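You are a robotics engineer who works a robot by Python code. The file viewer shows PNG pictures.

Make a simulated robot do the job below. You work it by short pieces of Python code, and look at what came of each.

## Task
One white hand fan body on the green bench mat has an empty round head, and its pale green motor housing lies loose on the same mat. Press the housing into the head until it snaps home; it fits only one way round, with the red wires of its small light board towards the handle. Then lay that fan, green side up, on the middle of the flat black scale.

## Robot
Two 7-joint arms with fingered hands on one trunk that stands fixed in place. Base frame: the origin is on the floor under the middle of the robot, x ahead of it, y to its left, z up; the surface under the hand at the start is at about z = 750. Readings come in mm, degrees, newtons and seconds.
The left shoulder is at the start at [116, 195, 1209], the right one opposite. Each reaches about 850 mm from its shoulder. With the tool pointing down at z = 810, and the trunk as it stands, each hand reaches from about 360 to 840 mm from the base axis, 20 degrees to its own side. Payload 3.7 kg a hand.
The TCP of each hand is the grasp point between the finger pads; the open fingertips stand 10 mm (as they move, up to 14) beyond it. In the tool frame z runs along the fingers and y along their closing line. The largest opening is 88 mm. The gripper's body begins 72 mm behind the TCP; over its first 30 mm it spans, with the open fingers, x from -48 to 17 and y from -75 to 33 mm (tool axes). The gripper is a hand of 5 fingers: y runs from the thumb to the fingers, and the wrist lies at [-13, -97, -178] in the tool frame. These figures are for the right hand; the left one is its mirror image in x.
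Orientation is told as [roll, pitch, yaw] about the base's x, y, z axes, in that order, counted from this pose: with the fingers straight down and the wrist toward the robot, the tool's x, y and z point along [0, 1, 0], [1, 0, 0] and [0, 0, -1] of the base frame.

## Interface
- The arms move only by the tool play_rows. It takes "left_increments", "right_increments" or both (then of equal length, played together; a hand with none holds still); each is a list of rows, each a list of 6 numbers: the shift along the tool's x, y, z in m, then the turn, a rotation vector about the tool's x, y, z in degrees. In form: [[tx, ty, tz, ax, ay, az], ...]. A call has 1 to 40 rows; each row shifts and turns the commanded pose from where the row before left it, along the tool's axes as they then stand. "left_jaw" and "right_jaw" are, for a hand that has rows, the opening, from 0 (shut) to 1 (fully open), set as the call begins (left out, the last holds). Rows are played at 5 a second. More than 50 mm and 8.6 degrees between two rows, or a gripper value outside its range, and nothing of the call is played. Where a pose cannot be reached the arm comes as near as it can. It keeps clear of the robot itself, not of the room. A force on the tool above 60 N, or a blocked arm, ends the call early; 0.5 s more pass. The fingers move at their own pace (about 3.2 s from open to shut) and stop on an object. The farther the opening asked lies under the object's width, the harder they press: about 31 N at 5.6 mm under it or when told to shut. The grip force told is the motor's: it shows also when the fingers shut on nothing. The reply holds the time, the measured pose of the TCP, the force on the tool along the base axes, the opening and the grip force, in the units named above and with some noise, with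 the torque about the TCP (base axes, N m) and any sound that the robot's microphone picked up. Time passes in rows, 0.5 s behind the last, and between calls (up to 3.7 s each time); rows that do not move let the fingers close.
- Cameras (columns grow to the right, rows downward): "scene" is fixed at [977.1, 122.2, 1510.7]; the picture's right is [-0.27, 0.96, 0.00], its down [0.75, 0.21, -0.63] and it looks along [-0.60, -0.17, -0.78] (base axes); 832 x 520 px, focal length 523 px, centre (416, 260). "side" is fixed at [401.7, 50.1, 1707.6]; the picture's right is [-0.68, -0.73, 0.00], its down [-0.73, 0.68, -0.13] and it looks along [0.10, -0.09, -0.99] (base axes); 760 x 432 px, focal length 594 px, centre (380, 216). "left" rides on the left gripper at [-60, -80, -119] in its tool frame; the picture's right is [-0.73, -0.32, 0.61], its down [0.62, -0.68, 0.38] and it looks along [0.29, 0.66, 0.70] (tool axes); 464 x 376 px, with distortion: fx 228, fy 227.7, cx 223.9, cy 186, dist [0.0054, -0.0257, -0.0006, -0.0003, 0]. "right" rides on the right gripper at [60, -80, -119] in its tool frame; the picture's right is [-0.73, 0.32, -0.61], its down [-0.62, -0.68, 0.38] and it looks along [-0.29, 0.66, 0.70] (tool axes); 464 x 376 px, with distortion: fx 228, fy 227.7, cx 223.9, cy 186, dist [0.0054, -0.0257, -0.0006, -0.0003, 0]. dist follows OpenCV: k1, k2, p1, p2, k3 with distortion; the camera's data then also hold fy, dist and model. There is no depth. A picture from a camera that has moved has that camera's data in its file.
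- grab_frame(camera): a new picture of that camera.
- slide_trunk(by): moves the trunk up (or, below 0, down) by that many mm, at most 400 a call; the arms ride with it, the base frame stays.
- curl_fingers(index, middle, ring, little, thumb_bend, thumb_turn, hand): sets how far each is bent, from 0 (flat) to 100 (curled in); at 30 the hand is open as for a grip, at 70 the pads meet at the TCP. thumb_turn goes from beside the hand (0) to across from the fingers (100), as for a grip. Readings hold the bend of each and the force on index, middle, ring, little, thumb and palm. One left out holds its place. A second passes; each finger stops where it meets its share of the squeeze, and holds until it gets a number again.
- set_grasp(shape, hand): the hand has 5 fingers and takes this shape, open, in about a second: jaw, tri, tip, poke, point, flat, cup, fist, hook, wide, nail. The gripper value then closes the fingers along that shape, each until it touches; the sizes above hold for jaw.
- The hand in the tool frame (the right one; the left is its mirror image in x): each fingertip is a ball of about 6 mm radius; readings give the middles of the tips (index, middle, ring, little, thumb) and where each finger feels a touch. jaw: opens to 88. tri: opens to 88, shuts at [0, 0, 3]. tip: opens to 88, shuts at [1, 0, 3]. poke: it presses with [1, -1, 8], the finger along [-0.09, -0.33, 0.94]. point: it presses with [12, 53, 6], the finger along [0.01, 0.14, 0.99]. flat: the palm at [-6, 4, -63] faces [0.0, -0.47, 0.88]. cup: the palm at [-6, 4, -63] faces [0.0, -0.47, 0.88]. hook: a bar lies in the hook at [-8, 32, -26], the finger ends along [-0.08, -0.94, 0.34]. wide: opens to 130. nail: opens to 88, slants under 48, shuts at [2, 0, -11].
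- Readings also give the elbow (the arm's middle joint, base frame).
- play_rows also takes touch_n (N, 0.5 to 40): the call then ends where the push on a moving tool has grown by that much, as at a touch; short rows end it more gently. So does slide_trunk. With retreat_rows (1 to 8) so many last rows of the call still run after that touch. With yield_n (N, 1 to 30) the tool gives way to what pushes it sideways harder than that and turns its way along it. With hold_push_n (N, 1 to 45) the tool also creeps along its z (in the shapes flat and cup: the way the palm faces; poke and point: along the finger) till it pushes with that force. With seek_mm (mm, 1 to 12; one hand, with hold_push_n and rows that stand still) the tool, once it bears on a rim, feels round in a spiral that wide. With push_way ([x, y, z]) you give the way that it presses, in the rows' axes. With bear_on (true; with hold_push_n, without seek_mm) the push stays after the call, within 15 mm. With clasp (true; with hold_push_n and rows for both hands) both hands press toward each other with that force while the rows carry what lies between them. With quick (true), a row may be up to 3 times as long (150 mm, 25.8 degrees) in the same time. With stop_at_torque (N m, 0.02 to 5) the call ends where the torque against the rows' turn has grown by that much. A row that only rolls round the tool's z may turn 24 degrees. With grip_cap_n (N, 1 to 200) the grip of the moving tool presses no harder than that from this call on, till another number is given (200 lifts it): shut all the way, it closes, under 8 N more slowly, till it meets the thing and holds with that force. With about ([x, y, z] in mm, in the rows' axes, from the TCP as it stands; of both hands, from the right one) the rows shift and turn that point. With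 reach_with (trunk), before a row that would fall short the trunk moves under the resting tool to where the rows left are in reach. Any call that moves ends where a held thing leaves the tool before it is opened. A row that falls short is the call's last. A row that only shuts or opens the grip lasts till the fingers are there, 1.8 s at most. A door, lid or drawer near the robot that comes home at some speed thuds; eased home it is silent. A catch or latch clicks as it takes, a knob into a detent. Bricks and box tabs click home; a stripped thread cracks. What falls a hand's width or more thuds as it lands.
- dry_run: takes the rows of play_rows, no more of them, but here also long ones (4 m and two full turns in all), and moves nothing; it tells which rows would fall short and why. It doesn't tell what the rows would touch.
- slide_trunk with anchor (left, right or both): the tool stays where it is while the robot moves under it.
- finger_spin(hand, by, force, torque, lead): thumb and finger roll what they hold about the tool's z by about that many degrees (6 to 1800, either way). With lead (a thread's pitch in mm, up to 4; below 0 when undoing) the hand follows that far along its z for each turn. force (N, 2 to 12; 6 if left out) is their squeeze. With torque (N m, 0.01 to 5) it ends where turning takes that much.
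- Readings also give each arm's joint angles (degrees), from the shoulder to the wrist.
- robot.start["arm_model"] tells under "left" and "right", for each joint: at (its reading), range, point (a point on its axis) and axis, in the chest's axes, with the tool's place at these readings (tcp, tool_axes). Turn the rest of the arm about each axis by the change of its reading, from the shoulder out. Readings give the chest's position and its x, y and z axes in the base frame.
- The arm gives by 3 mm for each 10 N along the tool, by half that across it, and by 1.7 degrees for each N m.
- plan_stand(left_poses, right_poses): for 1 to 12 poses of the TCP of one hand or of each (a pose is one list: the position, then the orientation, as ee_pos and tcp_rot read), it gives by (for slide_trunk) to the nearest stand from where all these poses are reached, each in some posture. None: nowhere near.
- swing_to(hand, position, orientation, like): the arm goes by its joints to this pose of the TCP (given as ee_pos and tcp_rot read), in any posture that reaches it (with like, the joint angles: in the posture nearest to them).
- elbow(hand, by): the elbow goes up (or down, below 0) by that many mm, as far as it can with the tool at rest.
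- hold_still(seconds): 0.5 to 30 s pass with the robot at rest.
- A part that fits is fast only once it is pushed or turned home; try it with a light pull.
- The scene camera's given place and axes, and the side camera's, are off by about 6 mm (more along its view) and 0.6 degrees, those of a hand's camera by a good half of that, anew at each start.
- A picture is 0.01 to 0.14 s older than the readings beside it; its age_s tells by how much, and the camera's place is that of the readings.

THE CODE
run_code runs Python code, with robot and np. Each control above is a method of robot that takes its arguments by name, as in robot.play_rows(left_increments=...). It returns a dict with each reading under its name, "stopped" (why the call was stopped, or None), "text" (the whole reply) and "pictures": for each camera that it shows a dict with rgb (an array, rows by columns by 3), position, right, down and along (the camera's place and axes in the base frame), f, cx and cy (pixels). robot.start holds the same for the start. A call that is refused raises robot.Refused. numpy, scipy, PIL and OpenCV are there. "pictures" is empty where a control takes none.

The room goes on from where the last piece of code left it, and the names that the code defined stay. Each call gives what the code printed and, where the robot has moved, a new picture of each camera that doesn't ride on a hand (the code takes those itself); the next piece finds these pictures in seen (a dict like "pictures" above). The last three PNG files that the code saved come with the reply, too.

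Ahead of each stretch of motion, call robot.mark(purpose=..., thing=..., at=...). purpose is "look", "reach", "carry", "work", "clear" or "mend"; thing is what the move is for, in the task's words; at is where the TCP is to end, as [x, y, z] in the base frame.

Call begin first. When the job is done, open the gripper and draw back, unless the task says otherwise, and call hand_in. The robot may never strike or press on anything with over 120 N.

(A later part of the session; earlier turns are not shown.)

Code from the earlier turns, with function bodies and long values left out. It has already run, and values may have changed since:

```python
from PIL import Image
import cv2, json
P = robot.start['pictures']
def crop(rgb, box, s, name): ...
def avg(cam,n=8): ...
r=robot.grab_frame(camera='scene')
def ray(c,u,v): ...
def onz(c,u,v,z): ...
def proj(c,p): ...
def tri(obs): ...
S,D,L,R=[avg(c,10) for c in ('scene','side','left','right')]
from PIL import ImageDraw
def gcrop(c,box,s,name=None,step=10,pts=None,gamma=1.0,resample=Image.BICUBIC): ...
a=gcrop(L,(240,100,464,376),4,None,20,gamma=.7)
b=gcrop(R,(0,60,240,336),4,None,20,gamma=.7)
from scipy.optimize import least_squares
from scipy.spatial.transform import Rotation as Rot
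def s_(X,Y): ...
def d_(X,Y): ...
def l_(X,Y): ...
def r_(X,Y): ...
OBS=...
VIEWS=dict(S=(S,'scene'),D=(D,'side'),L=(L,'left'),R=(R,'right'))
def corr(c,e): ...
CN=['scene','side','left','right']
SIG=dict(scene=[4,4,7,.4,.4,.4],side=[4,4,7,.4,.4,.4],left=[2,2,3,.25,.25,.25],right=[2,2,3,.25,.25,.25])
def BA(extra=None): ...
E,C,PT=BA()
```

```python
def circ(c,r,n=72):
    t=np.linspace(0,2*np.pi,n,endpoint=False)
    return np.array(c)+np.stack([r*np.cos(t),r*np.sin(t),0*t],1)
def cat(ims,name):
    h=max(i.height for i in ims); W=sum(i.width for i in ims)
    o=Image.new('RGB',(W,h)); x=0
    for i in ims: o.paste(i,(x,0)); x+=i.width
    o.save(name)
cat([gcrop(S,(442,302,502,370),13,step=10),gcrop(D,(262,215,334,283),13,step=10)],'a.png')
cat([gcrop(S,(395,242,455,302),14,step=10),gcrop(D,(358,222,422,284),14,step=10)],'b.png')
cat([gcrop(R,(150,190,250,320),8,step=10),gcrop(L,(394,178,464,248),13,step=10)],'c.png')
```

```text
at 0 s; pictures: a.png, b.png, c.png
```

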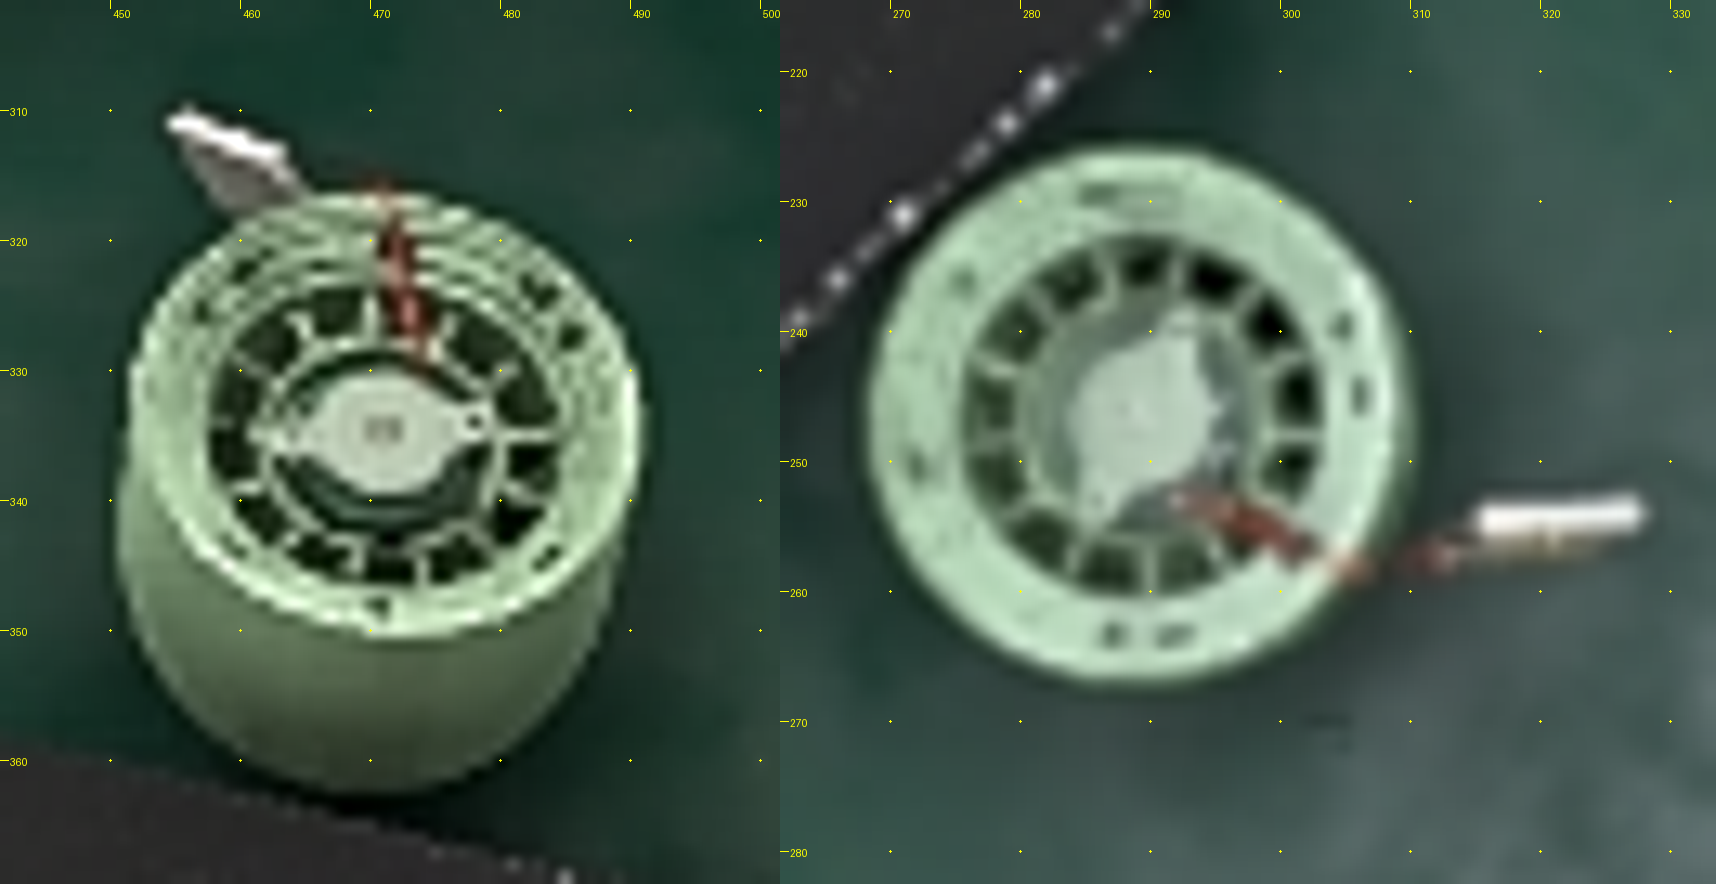

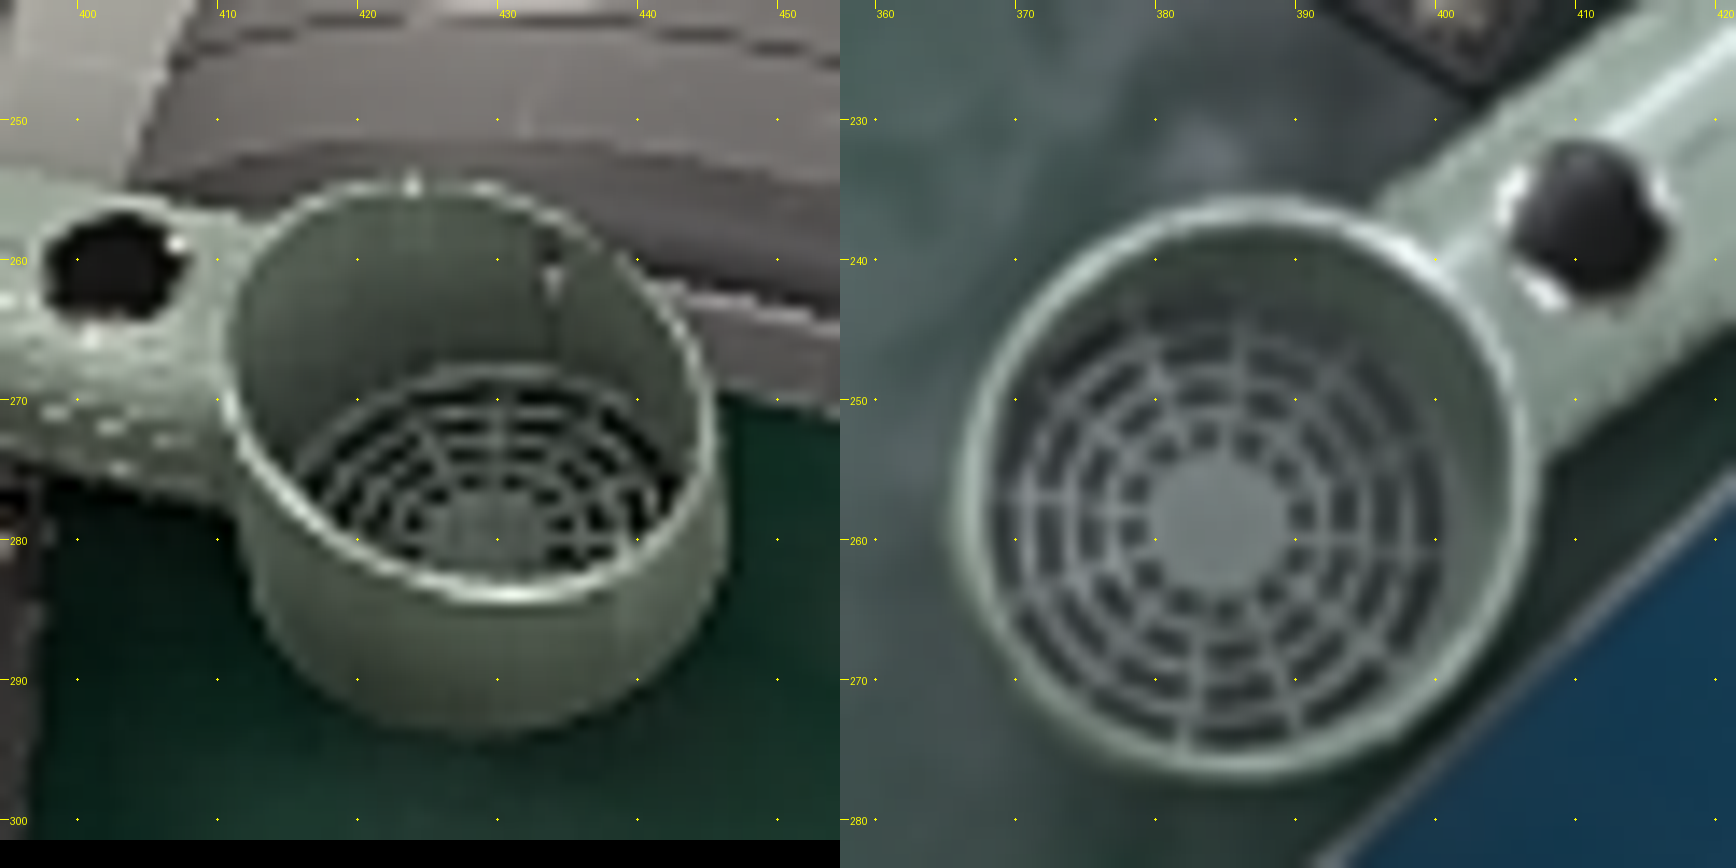

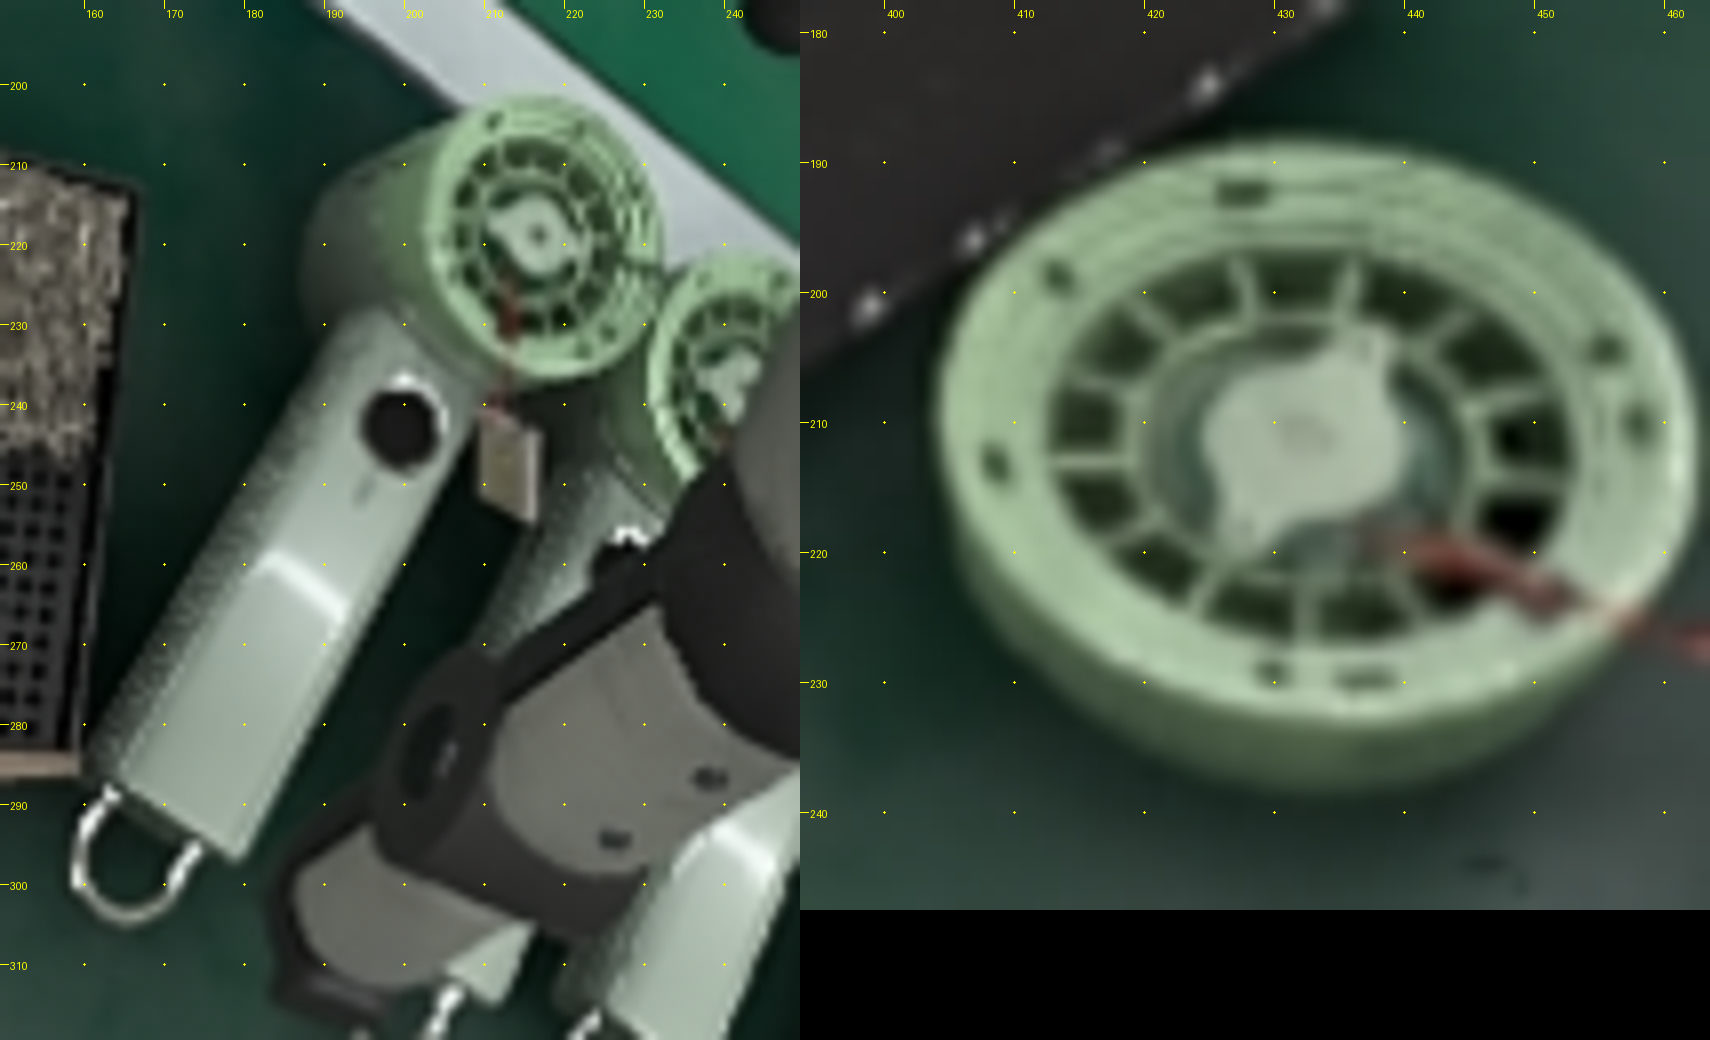

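```python
def px(box,s,pts,off=0): return [((X-off)/s+box[0]-.5,Y/s+box[1]-.5) for X,Y in pts]
def fitcirc(obs,x0,fix={},mode='shear'):
    # x: cx,cy,cz,r,sx,sy
    idx=[i for i in range(6) if i not in fix]
    def full(y):
        x=np.array(x0,float); x[idx]=y
        for i,v in fix.items(): x[i]=v
        return x
    def f(y):
        x=full(y); n=np.array([-x[4],-x[5],1]); res=[]
        for c,ps in obs:
            for u,v in ps:
                d=ray(c,u,v); p=c['position']+d*((x[:3]-c['position'])@n)/(d@n)
                res.append((np.linalg.norm((p-x[:3])[:2]) if mode=='shear' else np.linalg.norm(p-x[:3]))-x[3])
        return np.array(res)
    s=least_squares(f,np.array(x0,float)[idx]); return full(s.x).round(2),np.sqrt(np.mean(s.fun**2)).round(2)
hs=px((442,302),13,[(128,400),(160,300),(250,222),(380,190),(520,230),(610,320),(642,420),(605,540),(510,612),(400,638),(270,605),(170,520)])
hd=px((262,215),13,[(868,410),(905,275),(1000,180),(1130,145),(1270,185),(1370,285),(1402,415),(1360,555),(1270,648),(1135,685),(1000,650),(905,555)],780)
hl=px((394,178),13,[(935,410),(985,275),(1120,175),(1300,138),(1480,175),(1630,280),(1698,440),(1650,590),(1520,685),(1350,718),(1160,680),(1000,560)],800)
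print('housing top',fitcirc([(C['S'],hs),(C['D'],hd),(C['L'],hl)],[548,98,795,31,0,0]))
hb=px((442,302),13,[(135,620),(180,705),(260,770),(370,796),(480,765),(560,700),(605,610)])
print('housing bottom',fitcirc([(C['S'],hb)],[548,98,755,31,0,0],{4:0,5:0,0:547.7}))
hbl=px((394,178),13,[(1000,635),(1100,720),(1200,770),(1320,792),(1450,772),(1550,715)],800)
print('housing bottom',fitcirc([(C['S'],hb),(C['L'],hbl)],[548,98,755,31,0,0],{4:0,5:0}))
rs=px((395,242),14,[(228,350),(245,270),(300,212),(410,185),(500,192),(580,232),(660,300),(705,400),(690,500),(620,570),(510,595),(400,572),(310,515),(245,440)])
rd=px((358,222),14,[(972,500),(1000,370),(1090,260),(1170,218),(1270,208),(1400,248),(1490,340),(1524,460),(1500,590),(1420,705),(1330,752),(1240,766),(1110,735),(1010,635)],840)
print('head rim',fitcirc([(C['S'],rs),(C['D'],rd)],[435,0,785,31,0,0]))
print('head rim',fitcirc([(C['S'],rs),(C['D'],rd)],[435,0,785,31,0,0],mode='c'))
bs=px((395,242),14,[(255,600),(300,675),(380,722),(480,740),(580,722),(660,675),(715,590)])
print('head bottom',fitcirc([(C['S'],bs)],[435,0,755,31,0,0],{4:0,5:0,0:434.8}))
cat([gcrop(S,(345,236,455,302),10,step=10,gamma=.8),gcrop(D,(390,190,470,262),9,step=10)],'a.png')
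cat([gcrop(S,(185,295,280,410),8,step=10),gcrop(S,(548,322,664,400),8,step=10)],'b.png')
cat([gcrop(L,(245,228,360,376),7,step=10,gamma=.8),gcrop(D,(115,285,240,432),7,step=10)],'c.png')
```

```text
housing top (array([5.4755e+02, 9.8490e+01, 7.9625e+02, 3.1490e+01, 1.0000e-02,
       3.0000e-02]), np.float64(0.47))
housing bottom (array([547.7 ,  98.41, 755.03,  30.07,   0.  ,   0.  ]), np.float64(0.58))
housing bottom (array([548.08,  98.54, 755.73,  30.08,   0.  ,   0.  ]), np.float64(0.47))
head rim (array([ 4.3422e+02, -1.7200e+00,  7.8711e+02,  3.0660e+01,  0.0000e+00,
       -2.6000e-01]), np.float64(0.27))
head rim (array([ 4.3421e+02, -1.7500e+00,  7.8714e+02,  3.1250e+01,  2.0000e-02,
       -2.5000e-01]), np.float64(0.46))
head bottom (array([4.3480e+02, 5.6000e-01, 7.5491e+02, 3.0770e+01, 0.0000e+00,
       0.0000e+00]), np.float64(0.25))
at 0 s; pictures: a.png, b.png, c.png
```

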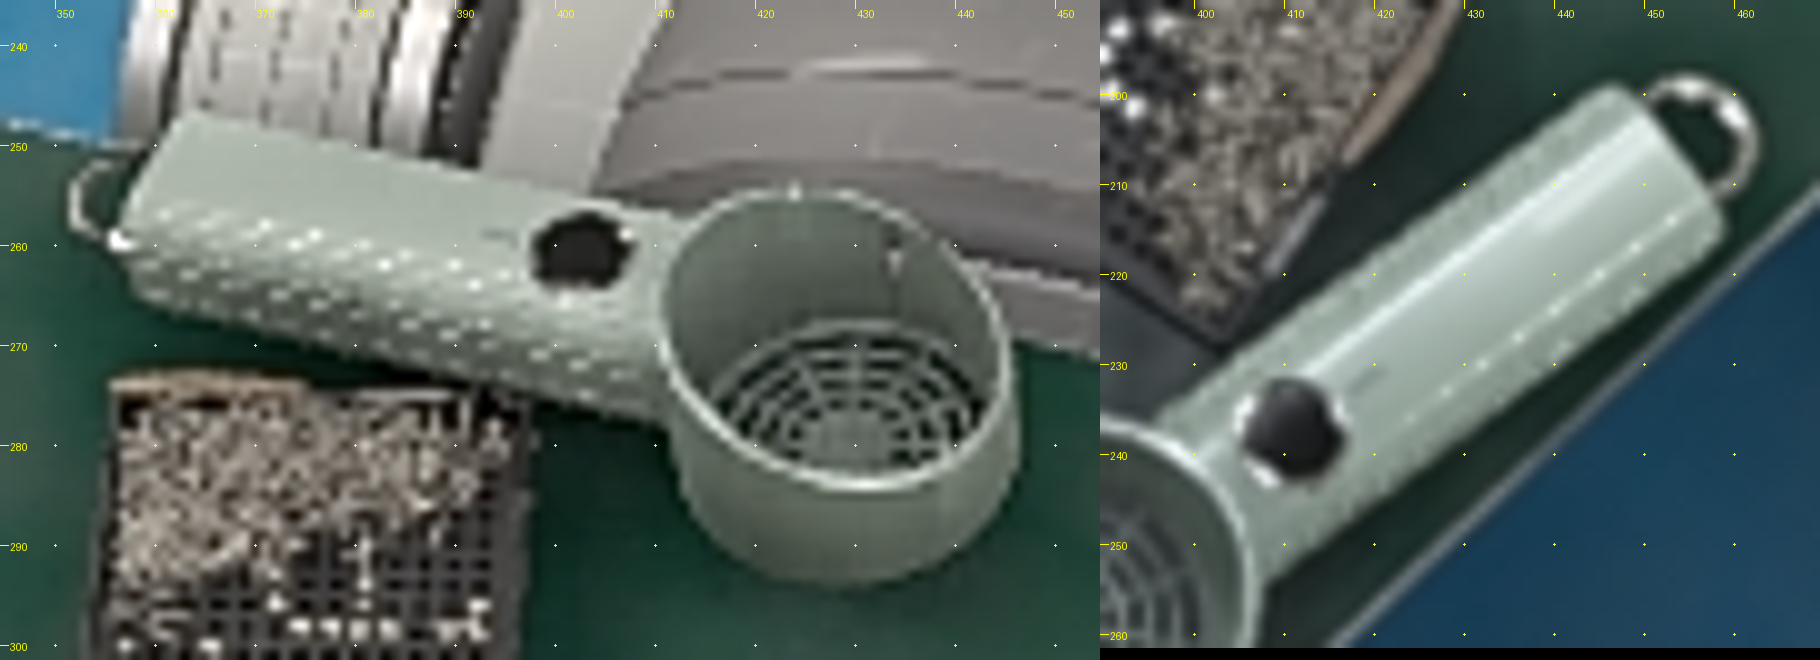

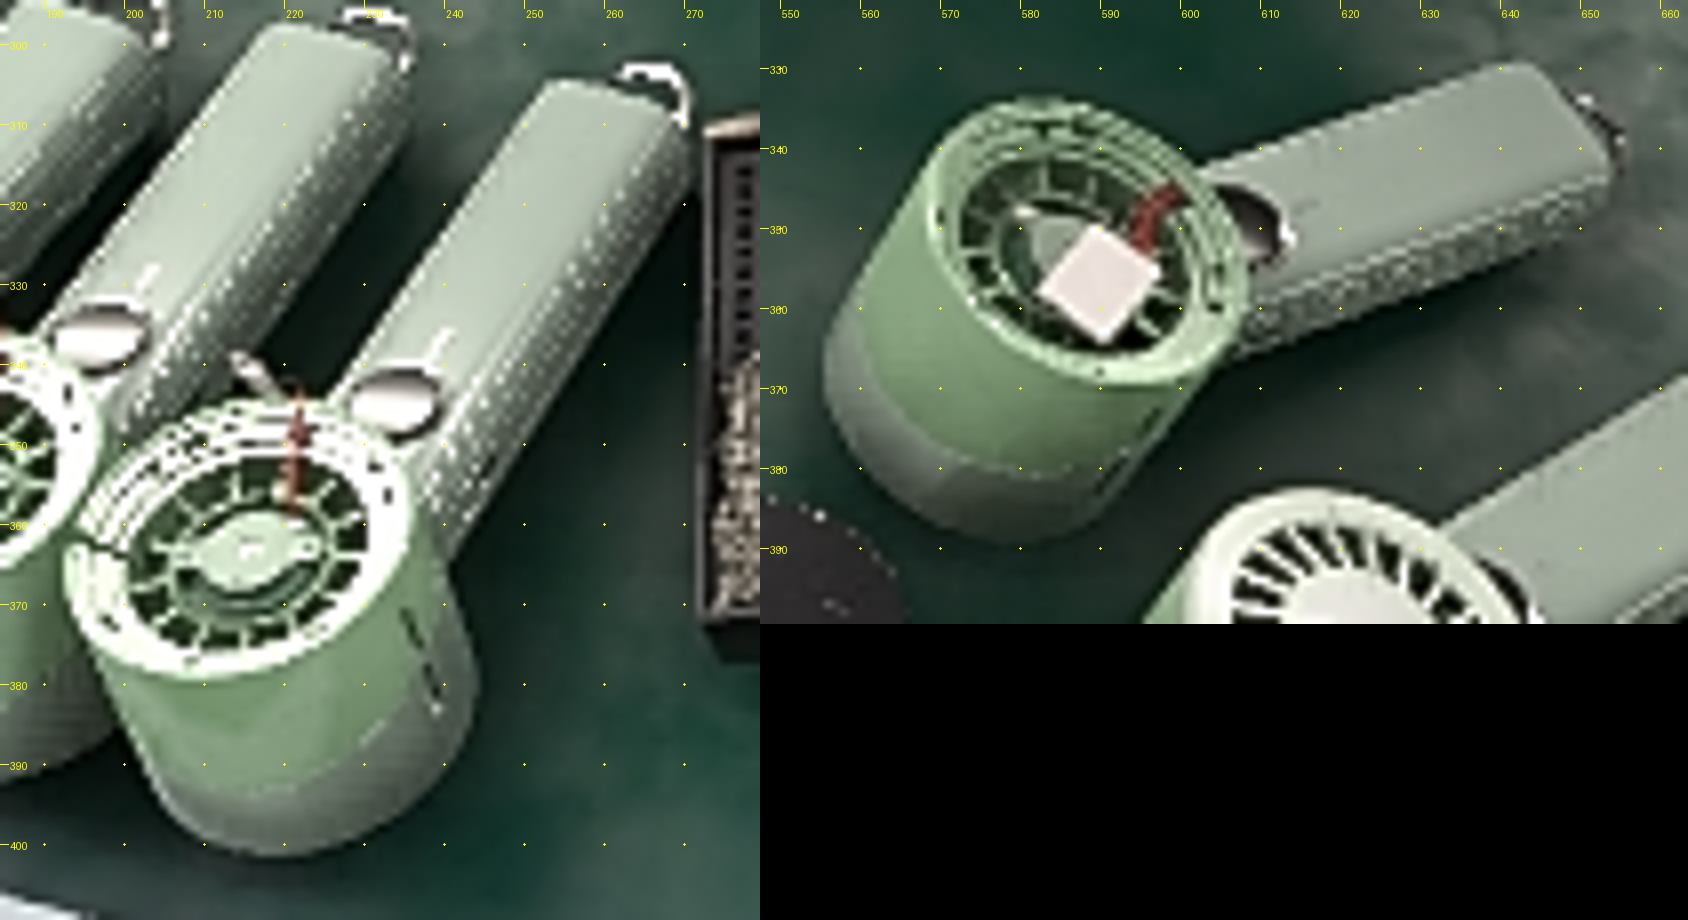

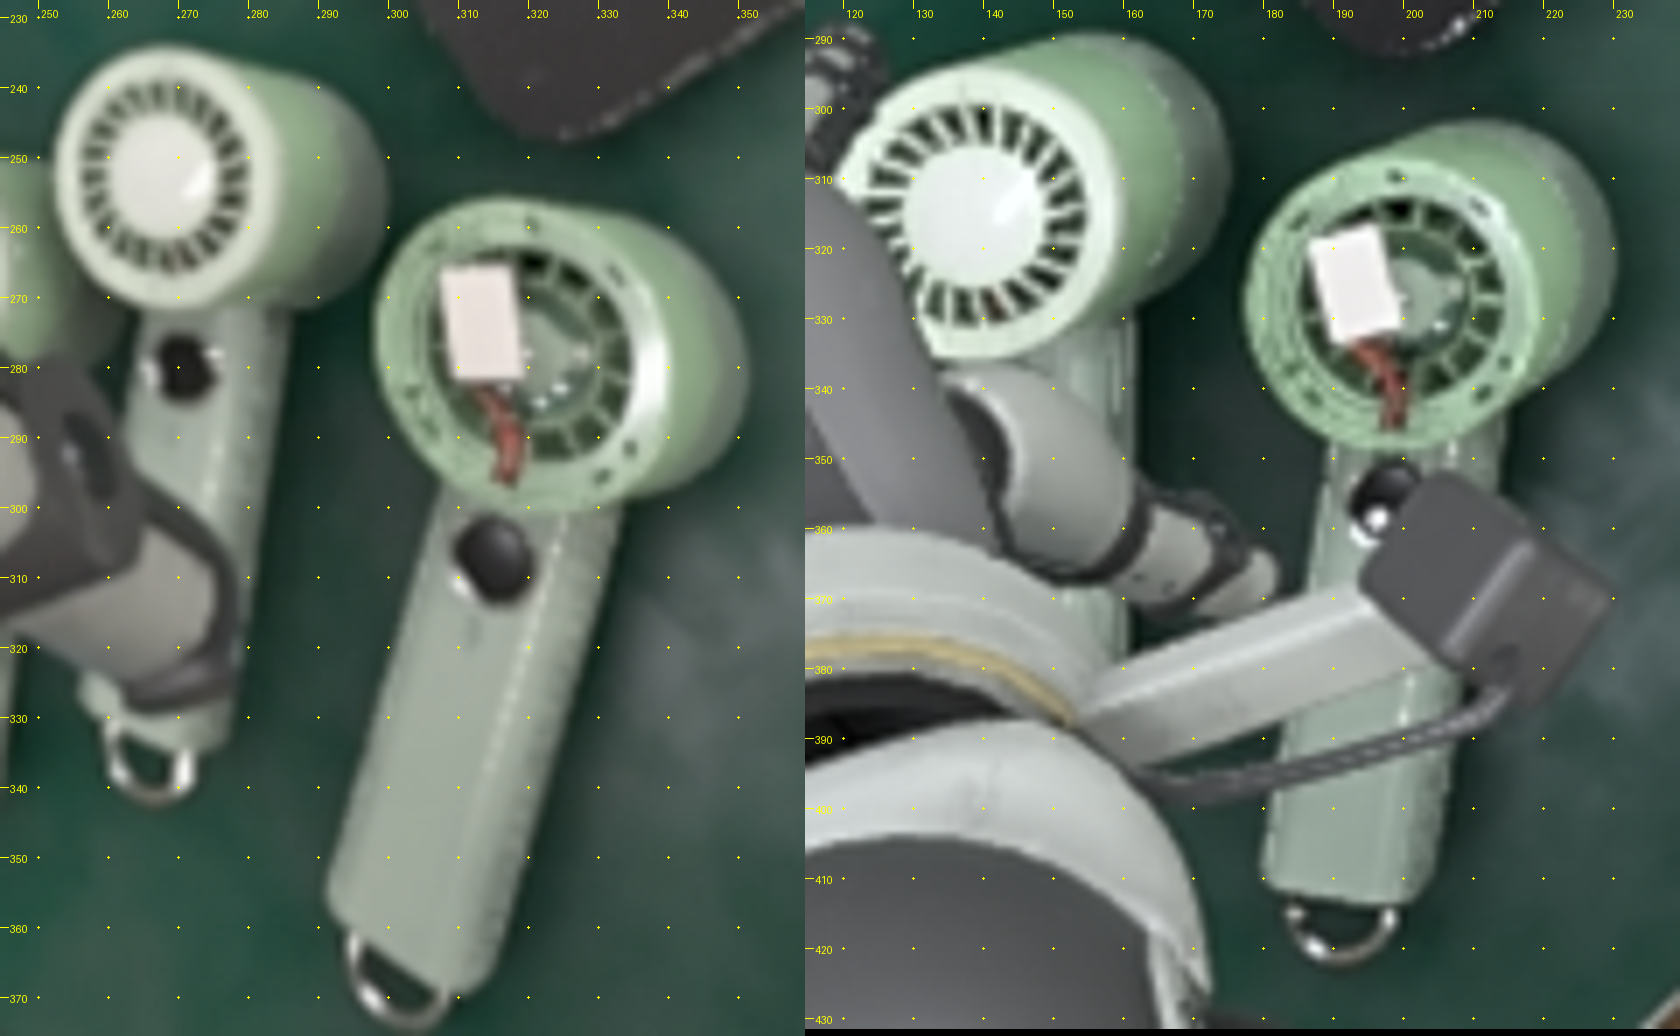

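```python
np.set_printoptions(suppress=True,linewidth=160)
fs=px((548,322),8,[(927,195),(950,130),(1035,95),(1130,120),(1205,175),(1247,270),(1225,345),(1140,385),(1050,365),(965,290)],760)
fl=px((245,228),7,[(372,320),(400,245),(500,198),(600,235),(660,320),(672,390),(640,475),(550,515),(460,485),(395,410)])
fd=px((115,285),7,[(1243,305),(1285,205),(1395,157),(1495,198),(1538,300),(1495,405),(1385,450),(1285,408)],805)
ft=fitcirc([(C['S'],fs),(C['D'],fd),(C['L'],fl)],[550,275,816,31,0,0]); print('fan top',ft)
print('fan button',tri([(C['L'],*px((245,228),7,[(494,561)])[0]),(C['D'],*px((115,285),7,[(1386,500)],805)[0]),(C['S'],*px((548,322),8,[(1238,226)],760)[0])]))
print('fan ring tip',tri([(C['L'],*px((245,228),7,[(392,1020)])[0]),(C['D'],*px((115,285),7,[(1335,957)],805)[0])]))
print('body ring tip',tri([(C['S'],*px((345,236),10,[(76,195)])[0]),(C['D'],*px((390,190),9,[(1738,108)],1100)[0])]))
print('body handle end top',tri([(C['S'],*px((345,236),10,[(160,152)])[0]),(C['D'],*px((390,190),9,[(1678,146)],1100)[0])]))
print('body button',tri([(C['S'],*px((345,236),10,[(580,252)])[0]),(C['D'],*px((390,190),9,[(1290,430)],1100)[0])]))
print('body mark',tri([(C['S'],*px((345,236),10,[(499,235)])[0]),(C['D'],*px((390,190),9,[(1365,380)],1100)[0])]))
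def rect(c,cen,half,res=.1,sl=(0,0),gamma=1):
    # picture: up = +x, left = +y
    if np.isscalar(half): half=(half,half)
    gx=np.arange(half[0],-half[0],-res); gy=np.arange(half[1],-half[1],-res)
    X,Y=np.meshgrid(gx,gy,indexing='ij')
    p=np.stack([X+cen[0],Y+cen[1],cen[2]+sl[0]*X+sl[1]*Y],-1).reshape(-1,3)
    uv=proj(c,p).reshape(len(gx),len(gy),2).astype(np.float32)
    o=cv2.remap(c['rgb'],uv[...,0],uv[...,1],cv2.INTER_CUBIC)
    if gamma!=1: o=(255*(o/255.)**gamma).astype(np.uint8)
    return Image.fromarray(o)
HT=np.array([547.55,98.5,795.5])
cat([rect(C[k],HT,36,.12) for k in 'SDL'],'a.png')
cat([rect(C[k],ft[0][:3]-[0,0,.7],36,.12,sl=ft[0][4:]) for k in 'SDL'],'b.png')
cat([rect(C['D'],[520,40,790],(130,200),.25)],'c.png')
```

```text
fan top (array([545.14, 275.76, 817.87,  30.99,   0.09,  -0.13]), np.float64(0.48))
fan button (array([518.05056529, 310.13041481, 790.94703473]), [array([-0.1, -0.4]), array([ 0.5, -0. ]), array([0.5, 0. ])])
fan ring tip (array([454.41623827, 388.21773723, 768.70152998]), [array([-0.4, -0.2]), array([0.4, 0. ])])
body ring tip (array([ 418.67659165, -151.47945579,  759.73420097]), [array([0.1, 0. ]), array([ 0.1, -0.1])])
body handle end top (array([ 420.3914497 , -133.64722255,  780.23205843]), [array([-0.4, -0.1]), array([-0.3,  0.4])])
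body button (array([430.26368087, -49.28981979, 790.19057143]), [array([0.2, 0. ]), array([ 0.1, -0.2])])
body mark (array([427.84659918, -65.16342444, 786.9364974 ]), [array([0.2, 0. ]), array([ 0.1, -0.2])])
at 0 s; pictures: a.png, b.png, c.png
```

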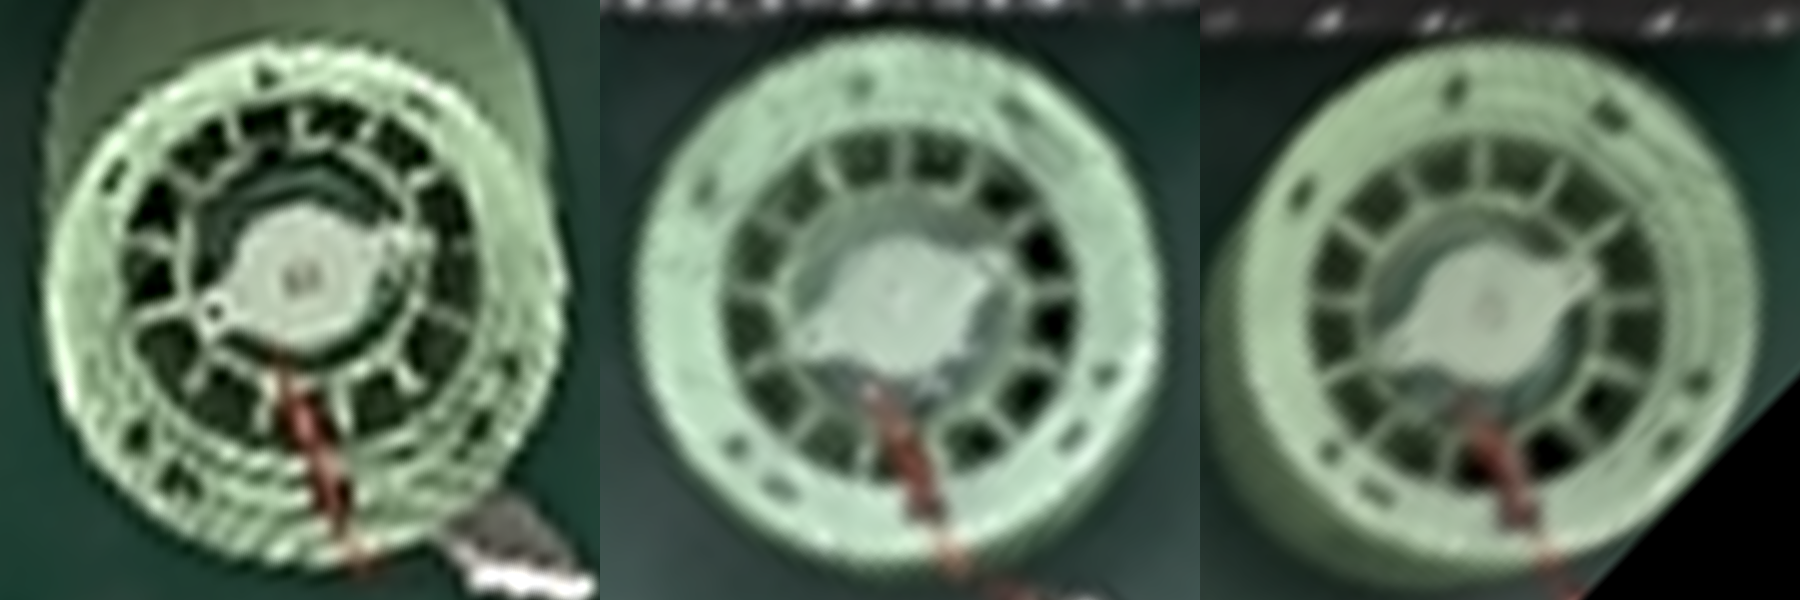

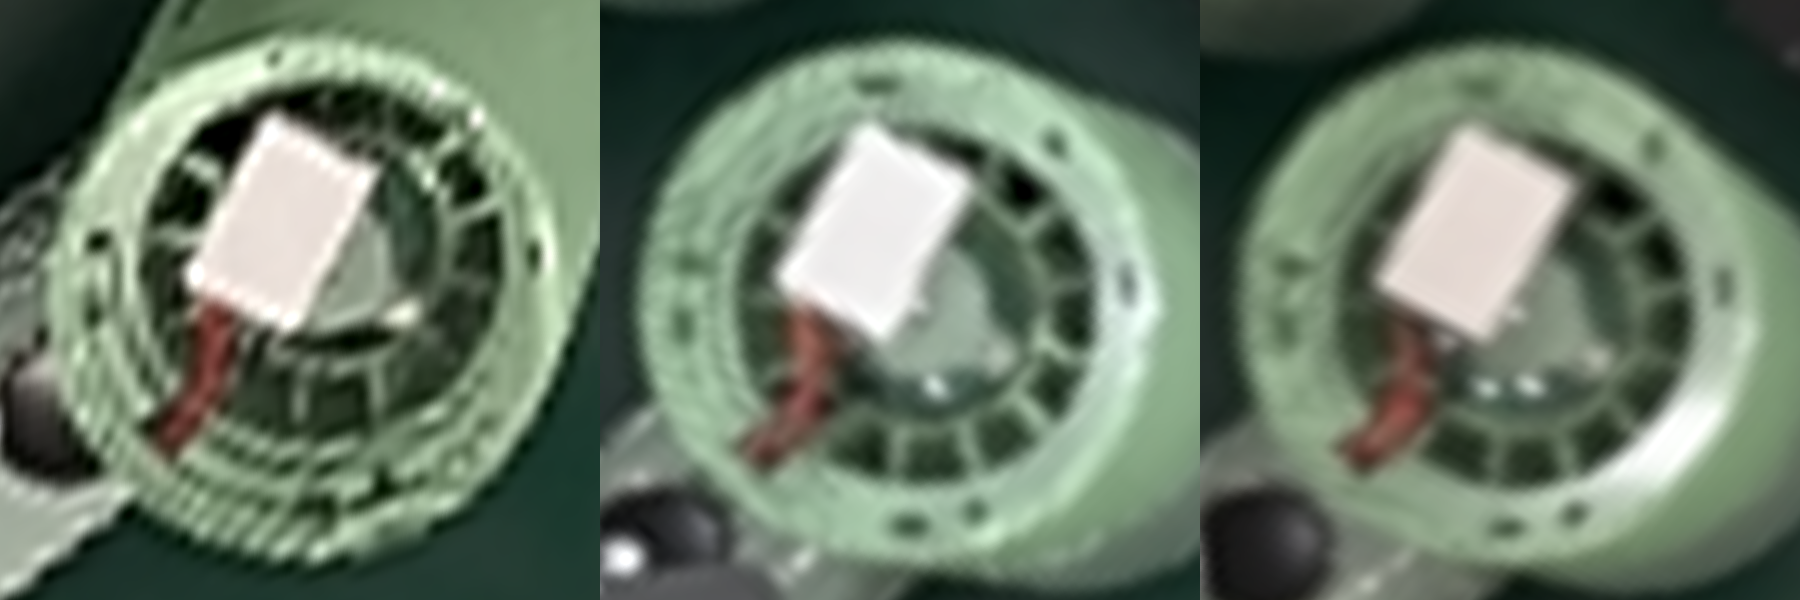

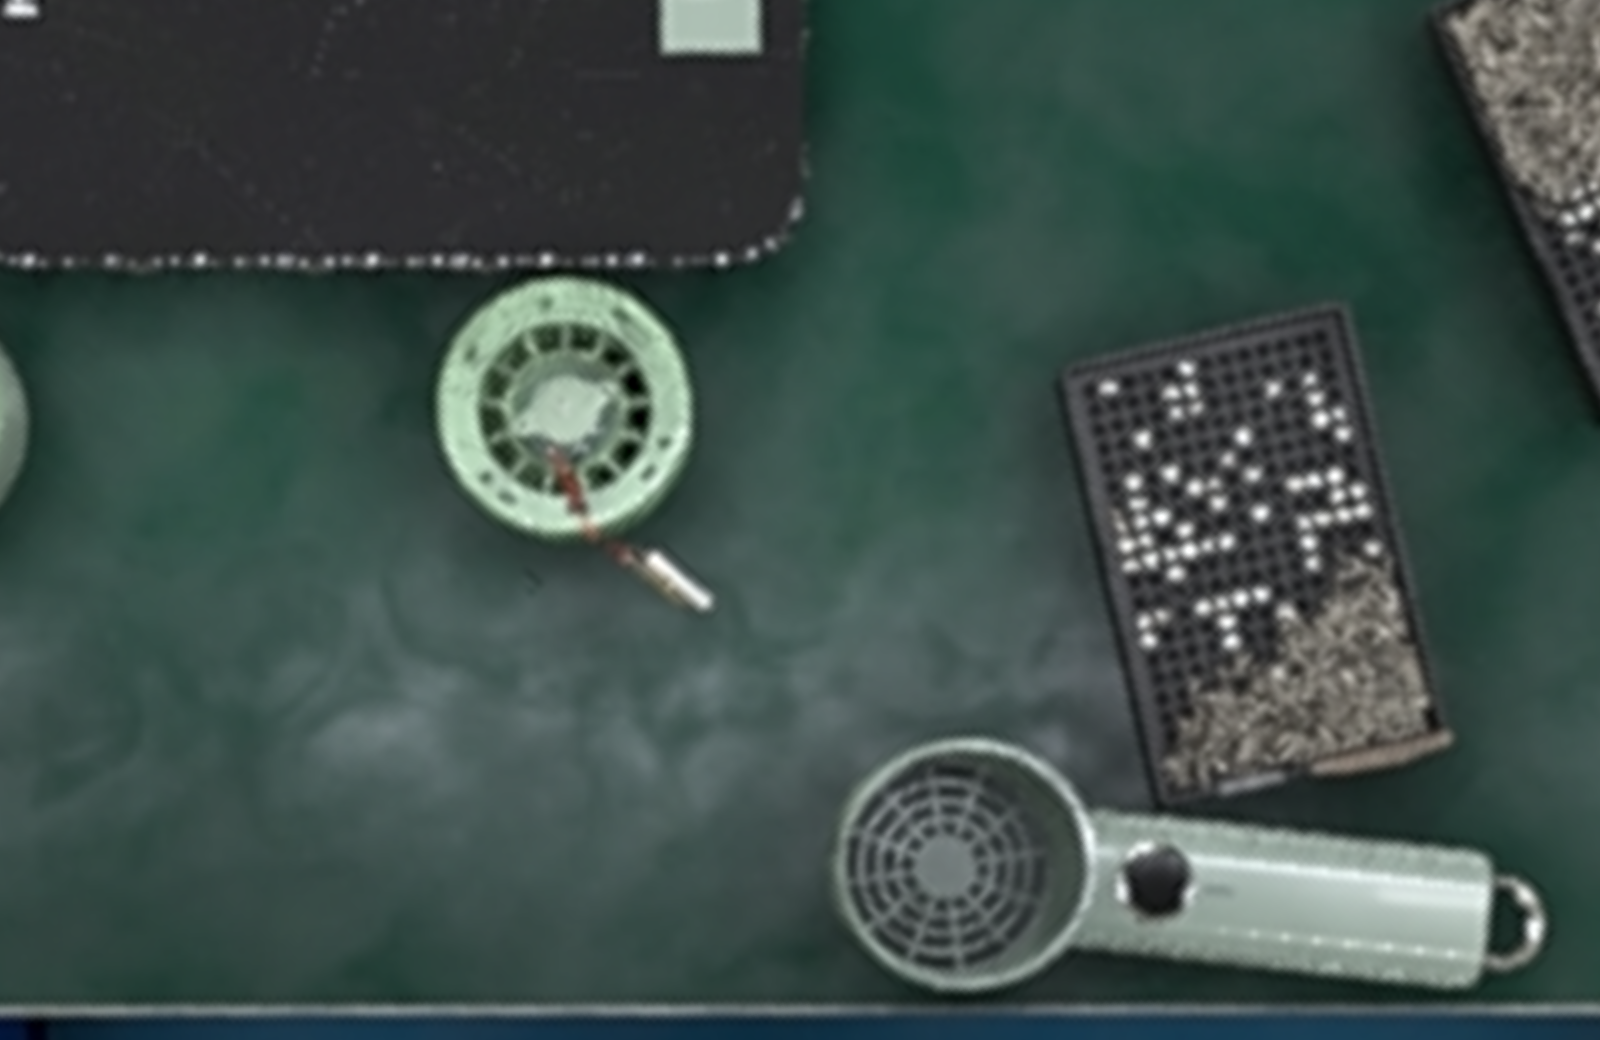

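```python
gs=px((185,295),8,[(63,565),(100,480),(170,422),(270,395),(360,418),(412,500),(385,590),(300,655),(190,678),(100,640)])
gr=px((150,190),8,[(423,230),(445,140),(530,95),(610,135),(655,215),(655,310),(615,365),(545,382),(475,350),(435,295)])
gt=fitcirc([(C['S'],gs),(C['R'],gr)],[708,-259,817,31,0,0]); print(gt)
b=tri([(C['S'],*px((185,295),8,[(395,403)])[0]),(C['R'],*px((150,190),8,[(402,428)])[0])]); print(b)
t=tri([(C['S'],*px((185,295),8,[(612,92)])[0]),(C['R'],*px((150,190),8,[(178,820)])[0])]); print(t)
for q in (b,t):
    v=q[0]-gt[0][:3]; print(np.degrees(np.arctan2(v[1],v[0])))
cat([rect(C[k],gt[0][:3]-[0,0,.7],48,.12,sl=gt[0][4:]) for k in 'SR'],'a.png')
# scale outline
cat([rect(C[k],[675,125,769.4],(100,125),.3,gamma=.7) for k in 'SD'],'b.png')
print(tri([(C['S'],*px((442,302),13,[(175,122)])[0]),(C['D'],*px((262,215),13,[(1638,510)],780)[0])]))
print(tri([(C['S'],*px((442,302),13,[(282,158)])[0]),(C['D'],*px((262,215),13,[(1482,520)],780)[0])]))
print(tri([(C['S'],*px((442,302),13,[(378,188)])[0]),(C['D'],*px((262,215),13,[(1355,568)],780)[0])]))
```

```text
(array([ 706.72, -260.36,  814.82,   31.02,    0.11,   -0.02]), np.float64(0.5))
(array([ 663.10480004, -259.18030719,  789.46489696]), [array([0.1, 0. ]), array([0.1, 0. ])])
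(array([ 578.14520127, -256.5059941 ,  777.87289105]), [array([-0.1, -0. ]), array([-0.1, -0. ])])
178.45065611759387
178.28308365286642
(array([500.73810487,  62.74709371, 776.72246726]), [array([0.2, 0. ]), array([ 0.1, -0.2])])
(array([511.03776584,  77.54074857, 789.67718462]), [array([-0.1, -0. ]), array([-0.1,  0.1])])
(array([516.3581605 ,  91.31372125, 796.16278593]), [array([0.4, 0. ]), array([ 0.3, -0.3])])
at 0 s; pictures: a.png, b.png
```

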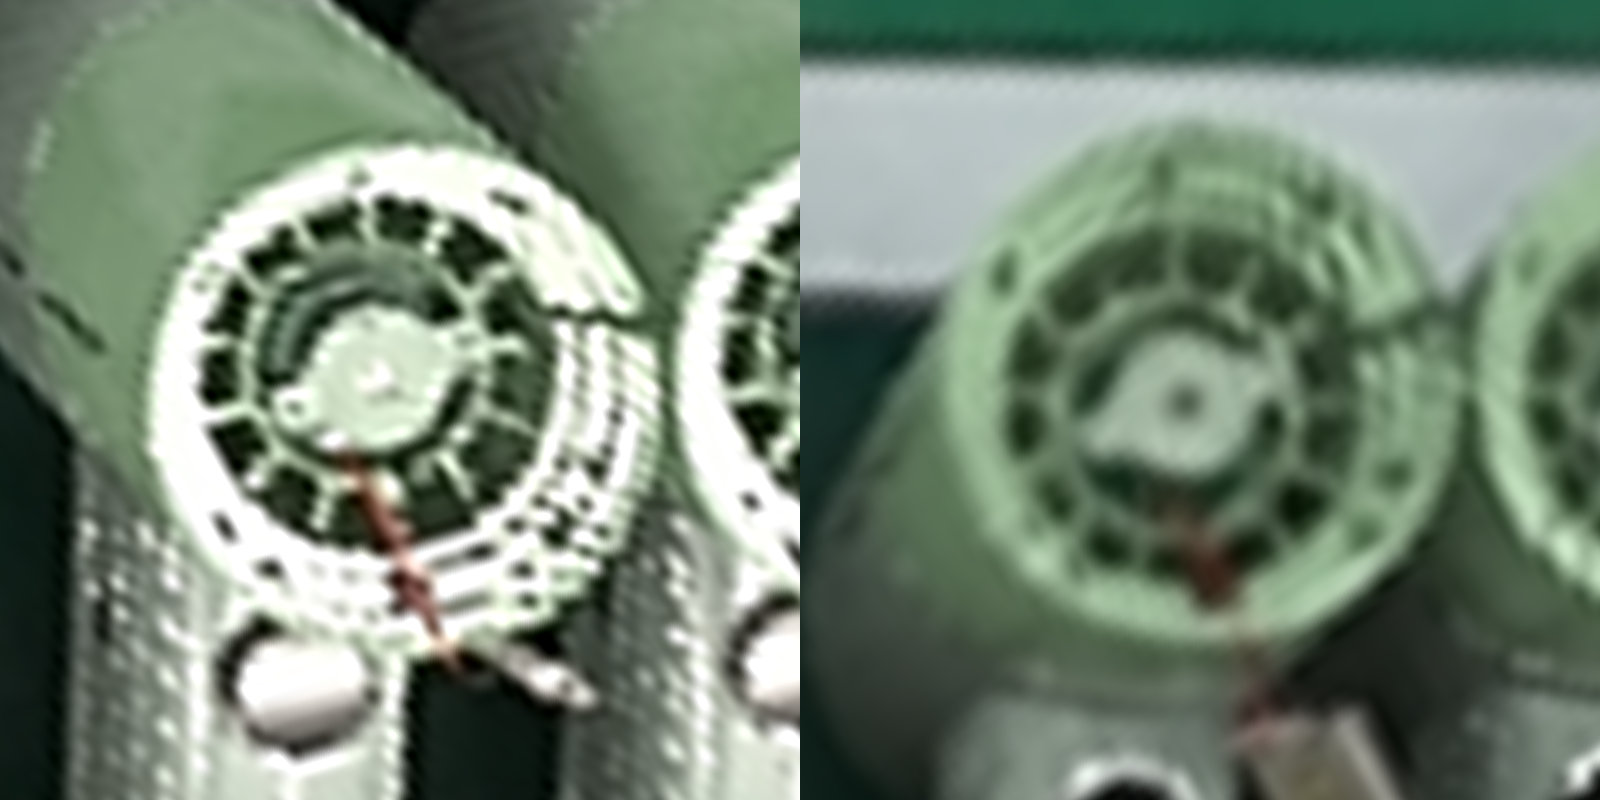

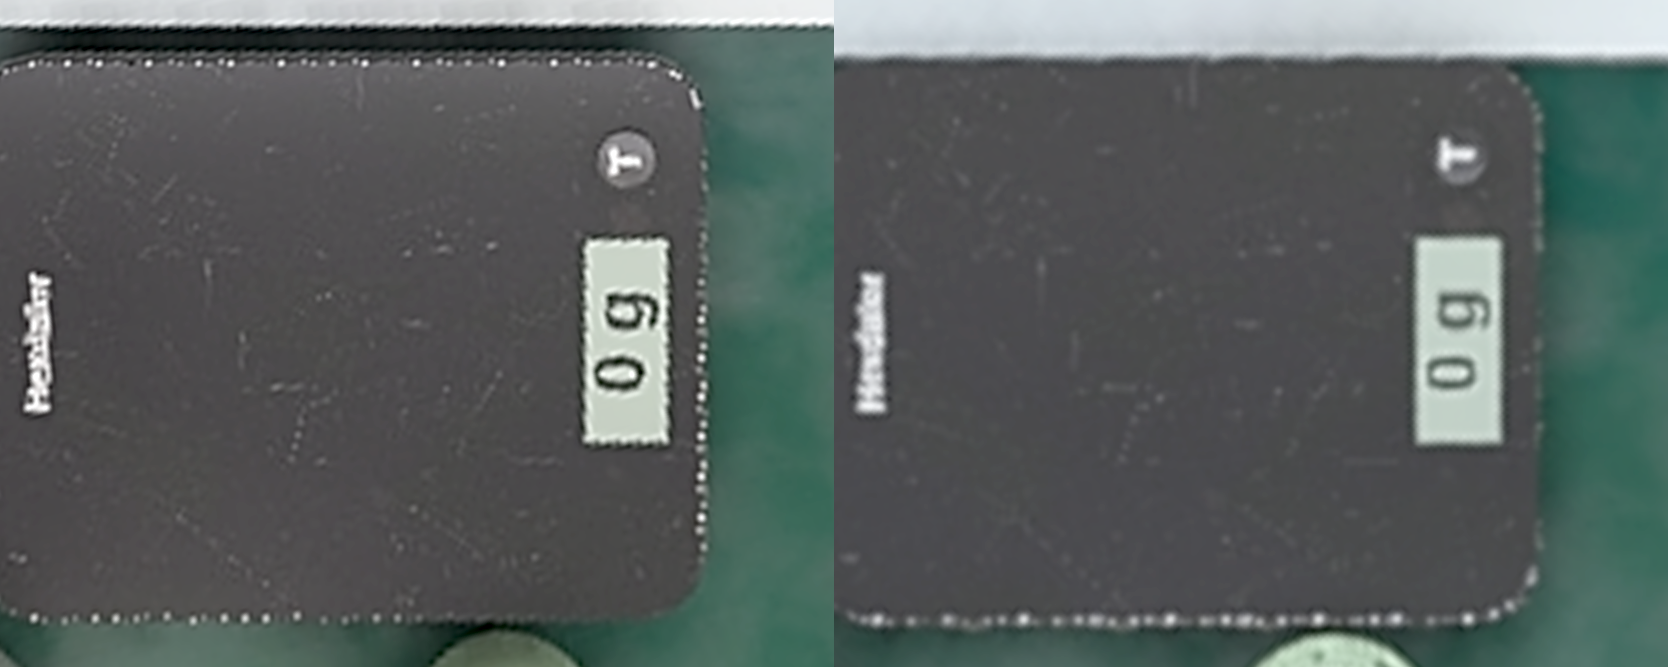

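```python
R0=np.array([[0,1,0],[1,0,0],[0,0,-1.]]).T
def RM(rpy): return Rot.from_euler('xyz',rpy,degrees=True).as_matrix()@R0
def RPY(M): return Rot.from_matrix(M@R0.T).as_euler('xyz',degrees=True)
def rows_from(poses):
    out=[]
    for (p0,M0),(p1,M1) in zip(poses[:-1],poses[1:]):
        out.append(list(M0.T@(np.array(p1)-np.array(p0))/1000)+list(Rot.from_matrix(M0.T@M1).as_rotvec(degrees=True)))
    return [[float(v) for v in r] for r in out]
def line(a,b,n,ease=False):
    rv=Rot.from_matrix(a[1].T@b[1]).as_rotvec(); out=[]
    for i in range(1,n+1):
        t=i/n
        if ease: t=.5*t+.5*(3*t*t-2*t**3)
        out.append((np.array(a[0])*(1-t)+np.array(b[0])*t, a[1]@Rot.from_rotvec(rv*t).as_matrix()))
    return out
def pose(r,h='left'): return (np.array(r[h+'_ee_pos'],float),RM(r[h+'_tcp_rot']))
st=pose(robot.start)
for y0 in (-60,-75,-90,-105):
    W=[st,([547,98,860],RM([0,0,y0])),([547,98,780],RM([0,0,y0])),([547,98,840],RM([0,0,y0])),([435,0,840],RM([0,0,y0+83.5])),([435,0,798],RM([0,0,y0+83.5])),([435,0,860],RM([0,0,y0+83.5])),([703,176,860],RM([0,0,y0+45])),([703,176,818],RM([0,0,y0+45]))]
    W=[(np.array(p,float),M) for p,M in W]
    r=robot.dry_run(left_increments=rows_from(W)); print(y0,r['text'])
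print(r.keys())
```

```text
-60 every row is in reach
left fingertips at the last pose, as now bent (base frame): [[750.0, 160.0, 816.0], [754.0, 173.0, 815.0], [758.0, 187.0, 818.0], [759.0, 200.0, 834.0], [655.0, 190.0, 817.0]]
-75 every row is in reach
left fingertips at the last pose, as now bent (base frame): [[743.0, 149.0, 816.0], [751.0, 160.0, 815.0], [758.0, 172.0, 818.0], [763.0, 185.0, 834.0], [660.0, 203.0, 817.0]]
-90 every row is in reach
left fingertips at the last pose, as now bent (base frame): [[735.0, 139.0, 816.0], [745.0, 149.0, 815.0], [755.0, 158.0, 818.0], [763.0, 169.0, 834.0], [668.0, 213.0, 817.0]]
-105 every row is in reach
left fingertips at the last pose, as now bent (base frame): [[724.0, 133.0, 816.0], [736.0, 139.0, 815.0], [748.0, 146.0, 818.0], [759.0, 154.0, 834.0], [678.0, 221.0, 817.0]]
dict_keys(['stopped', 'text', 'every row is in reach', 'left fingertips at the last pose, as now bent (base frame)', 'pictures'])
at 0 s; pictures: scene, side
```

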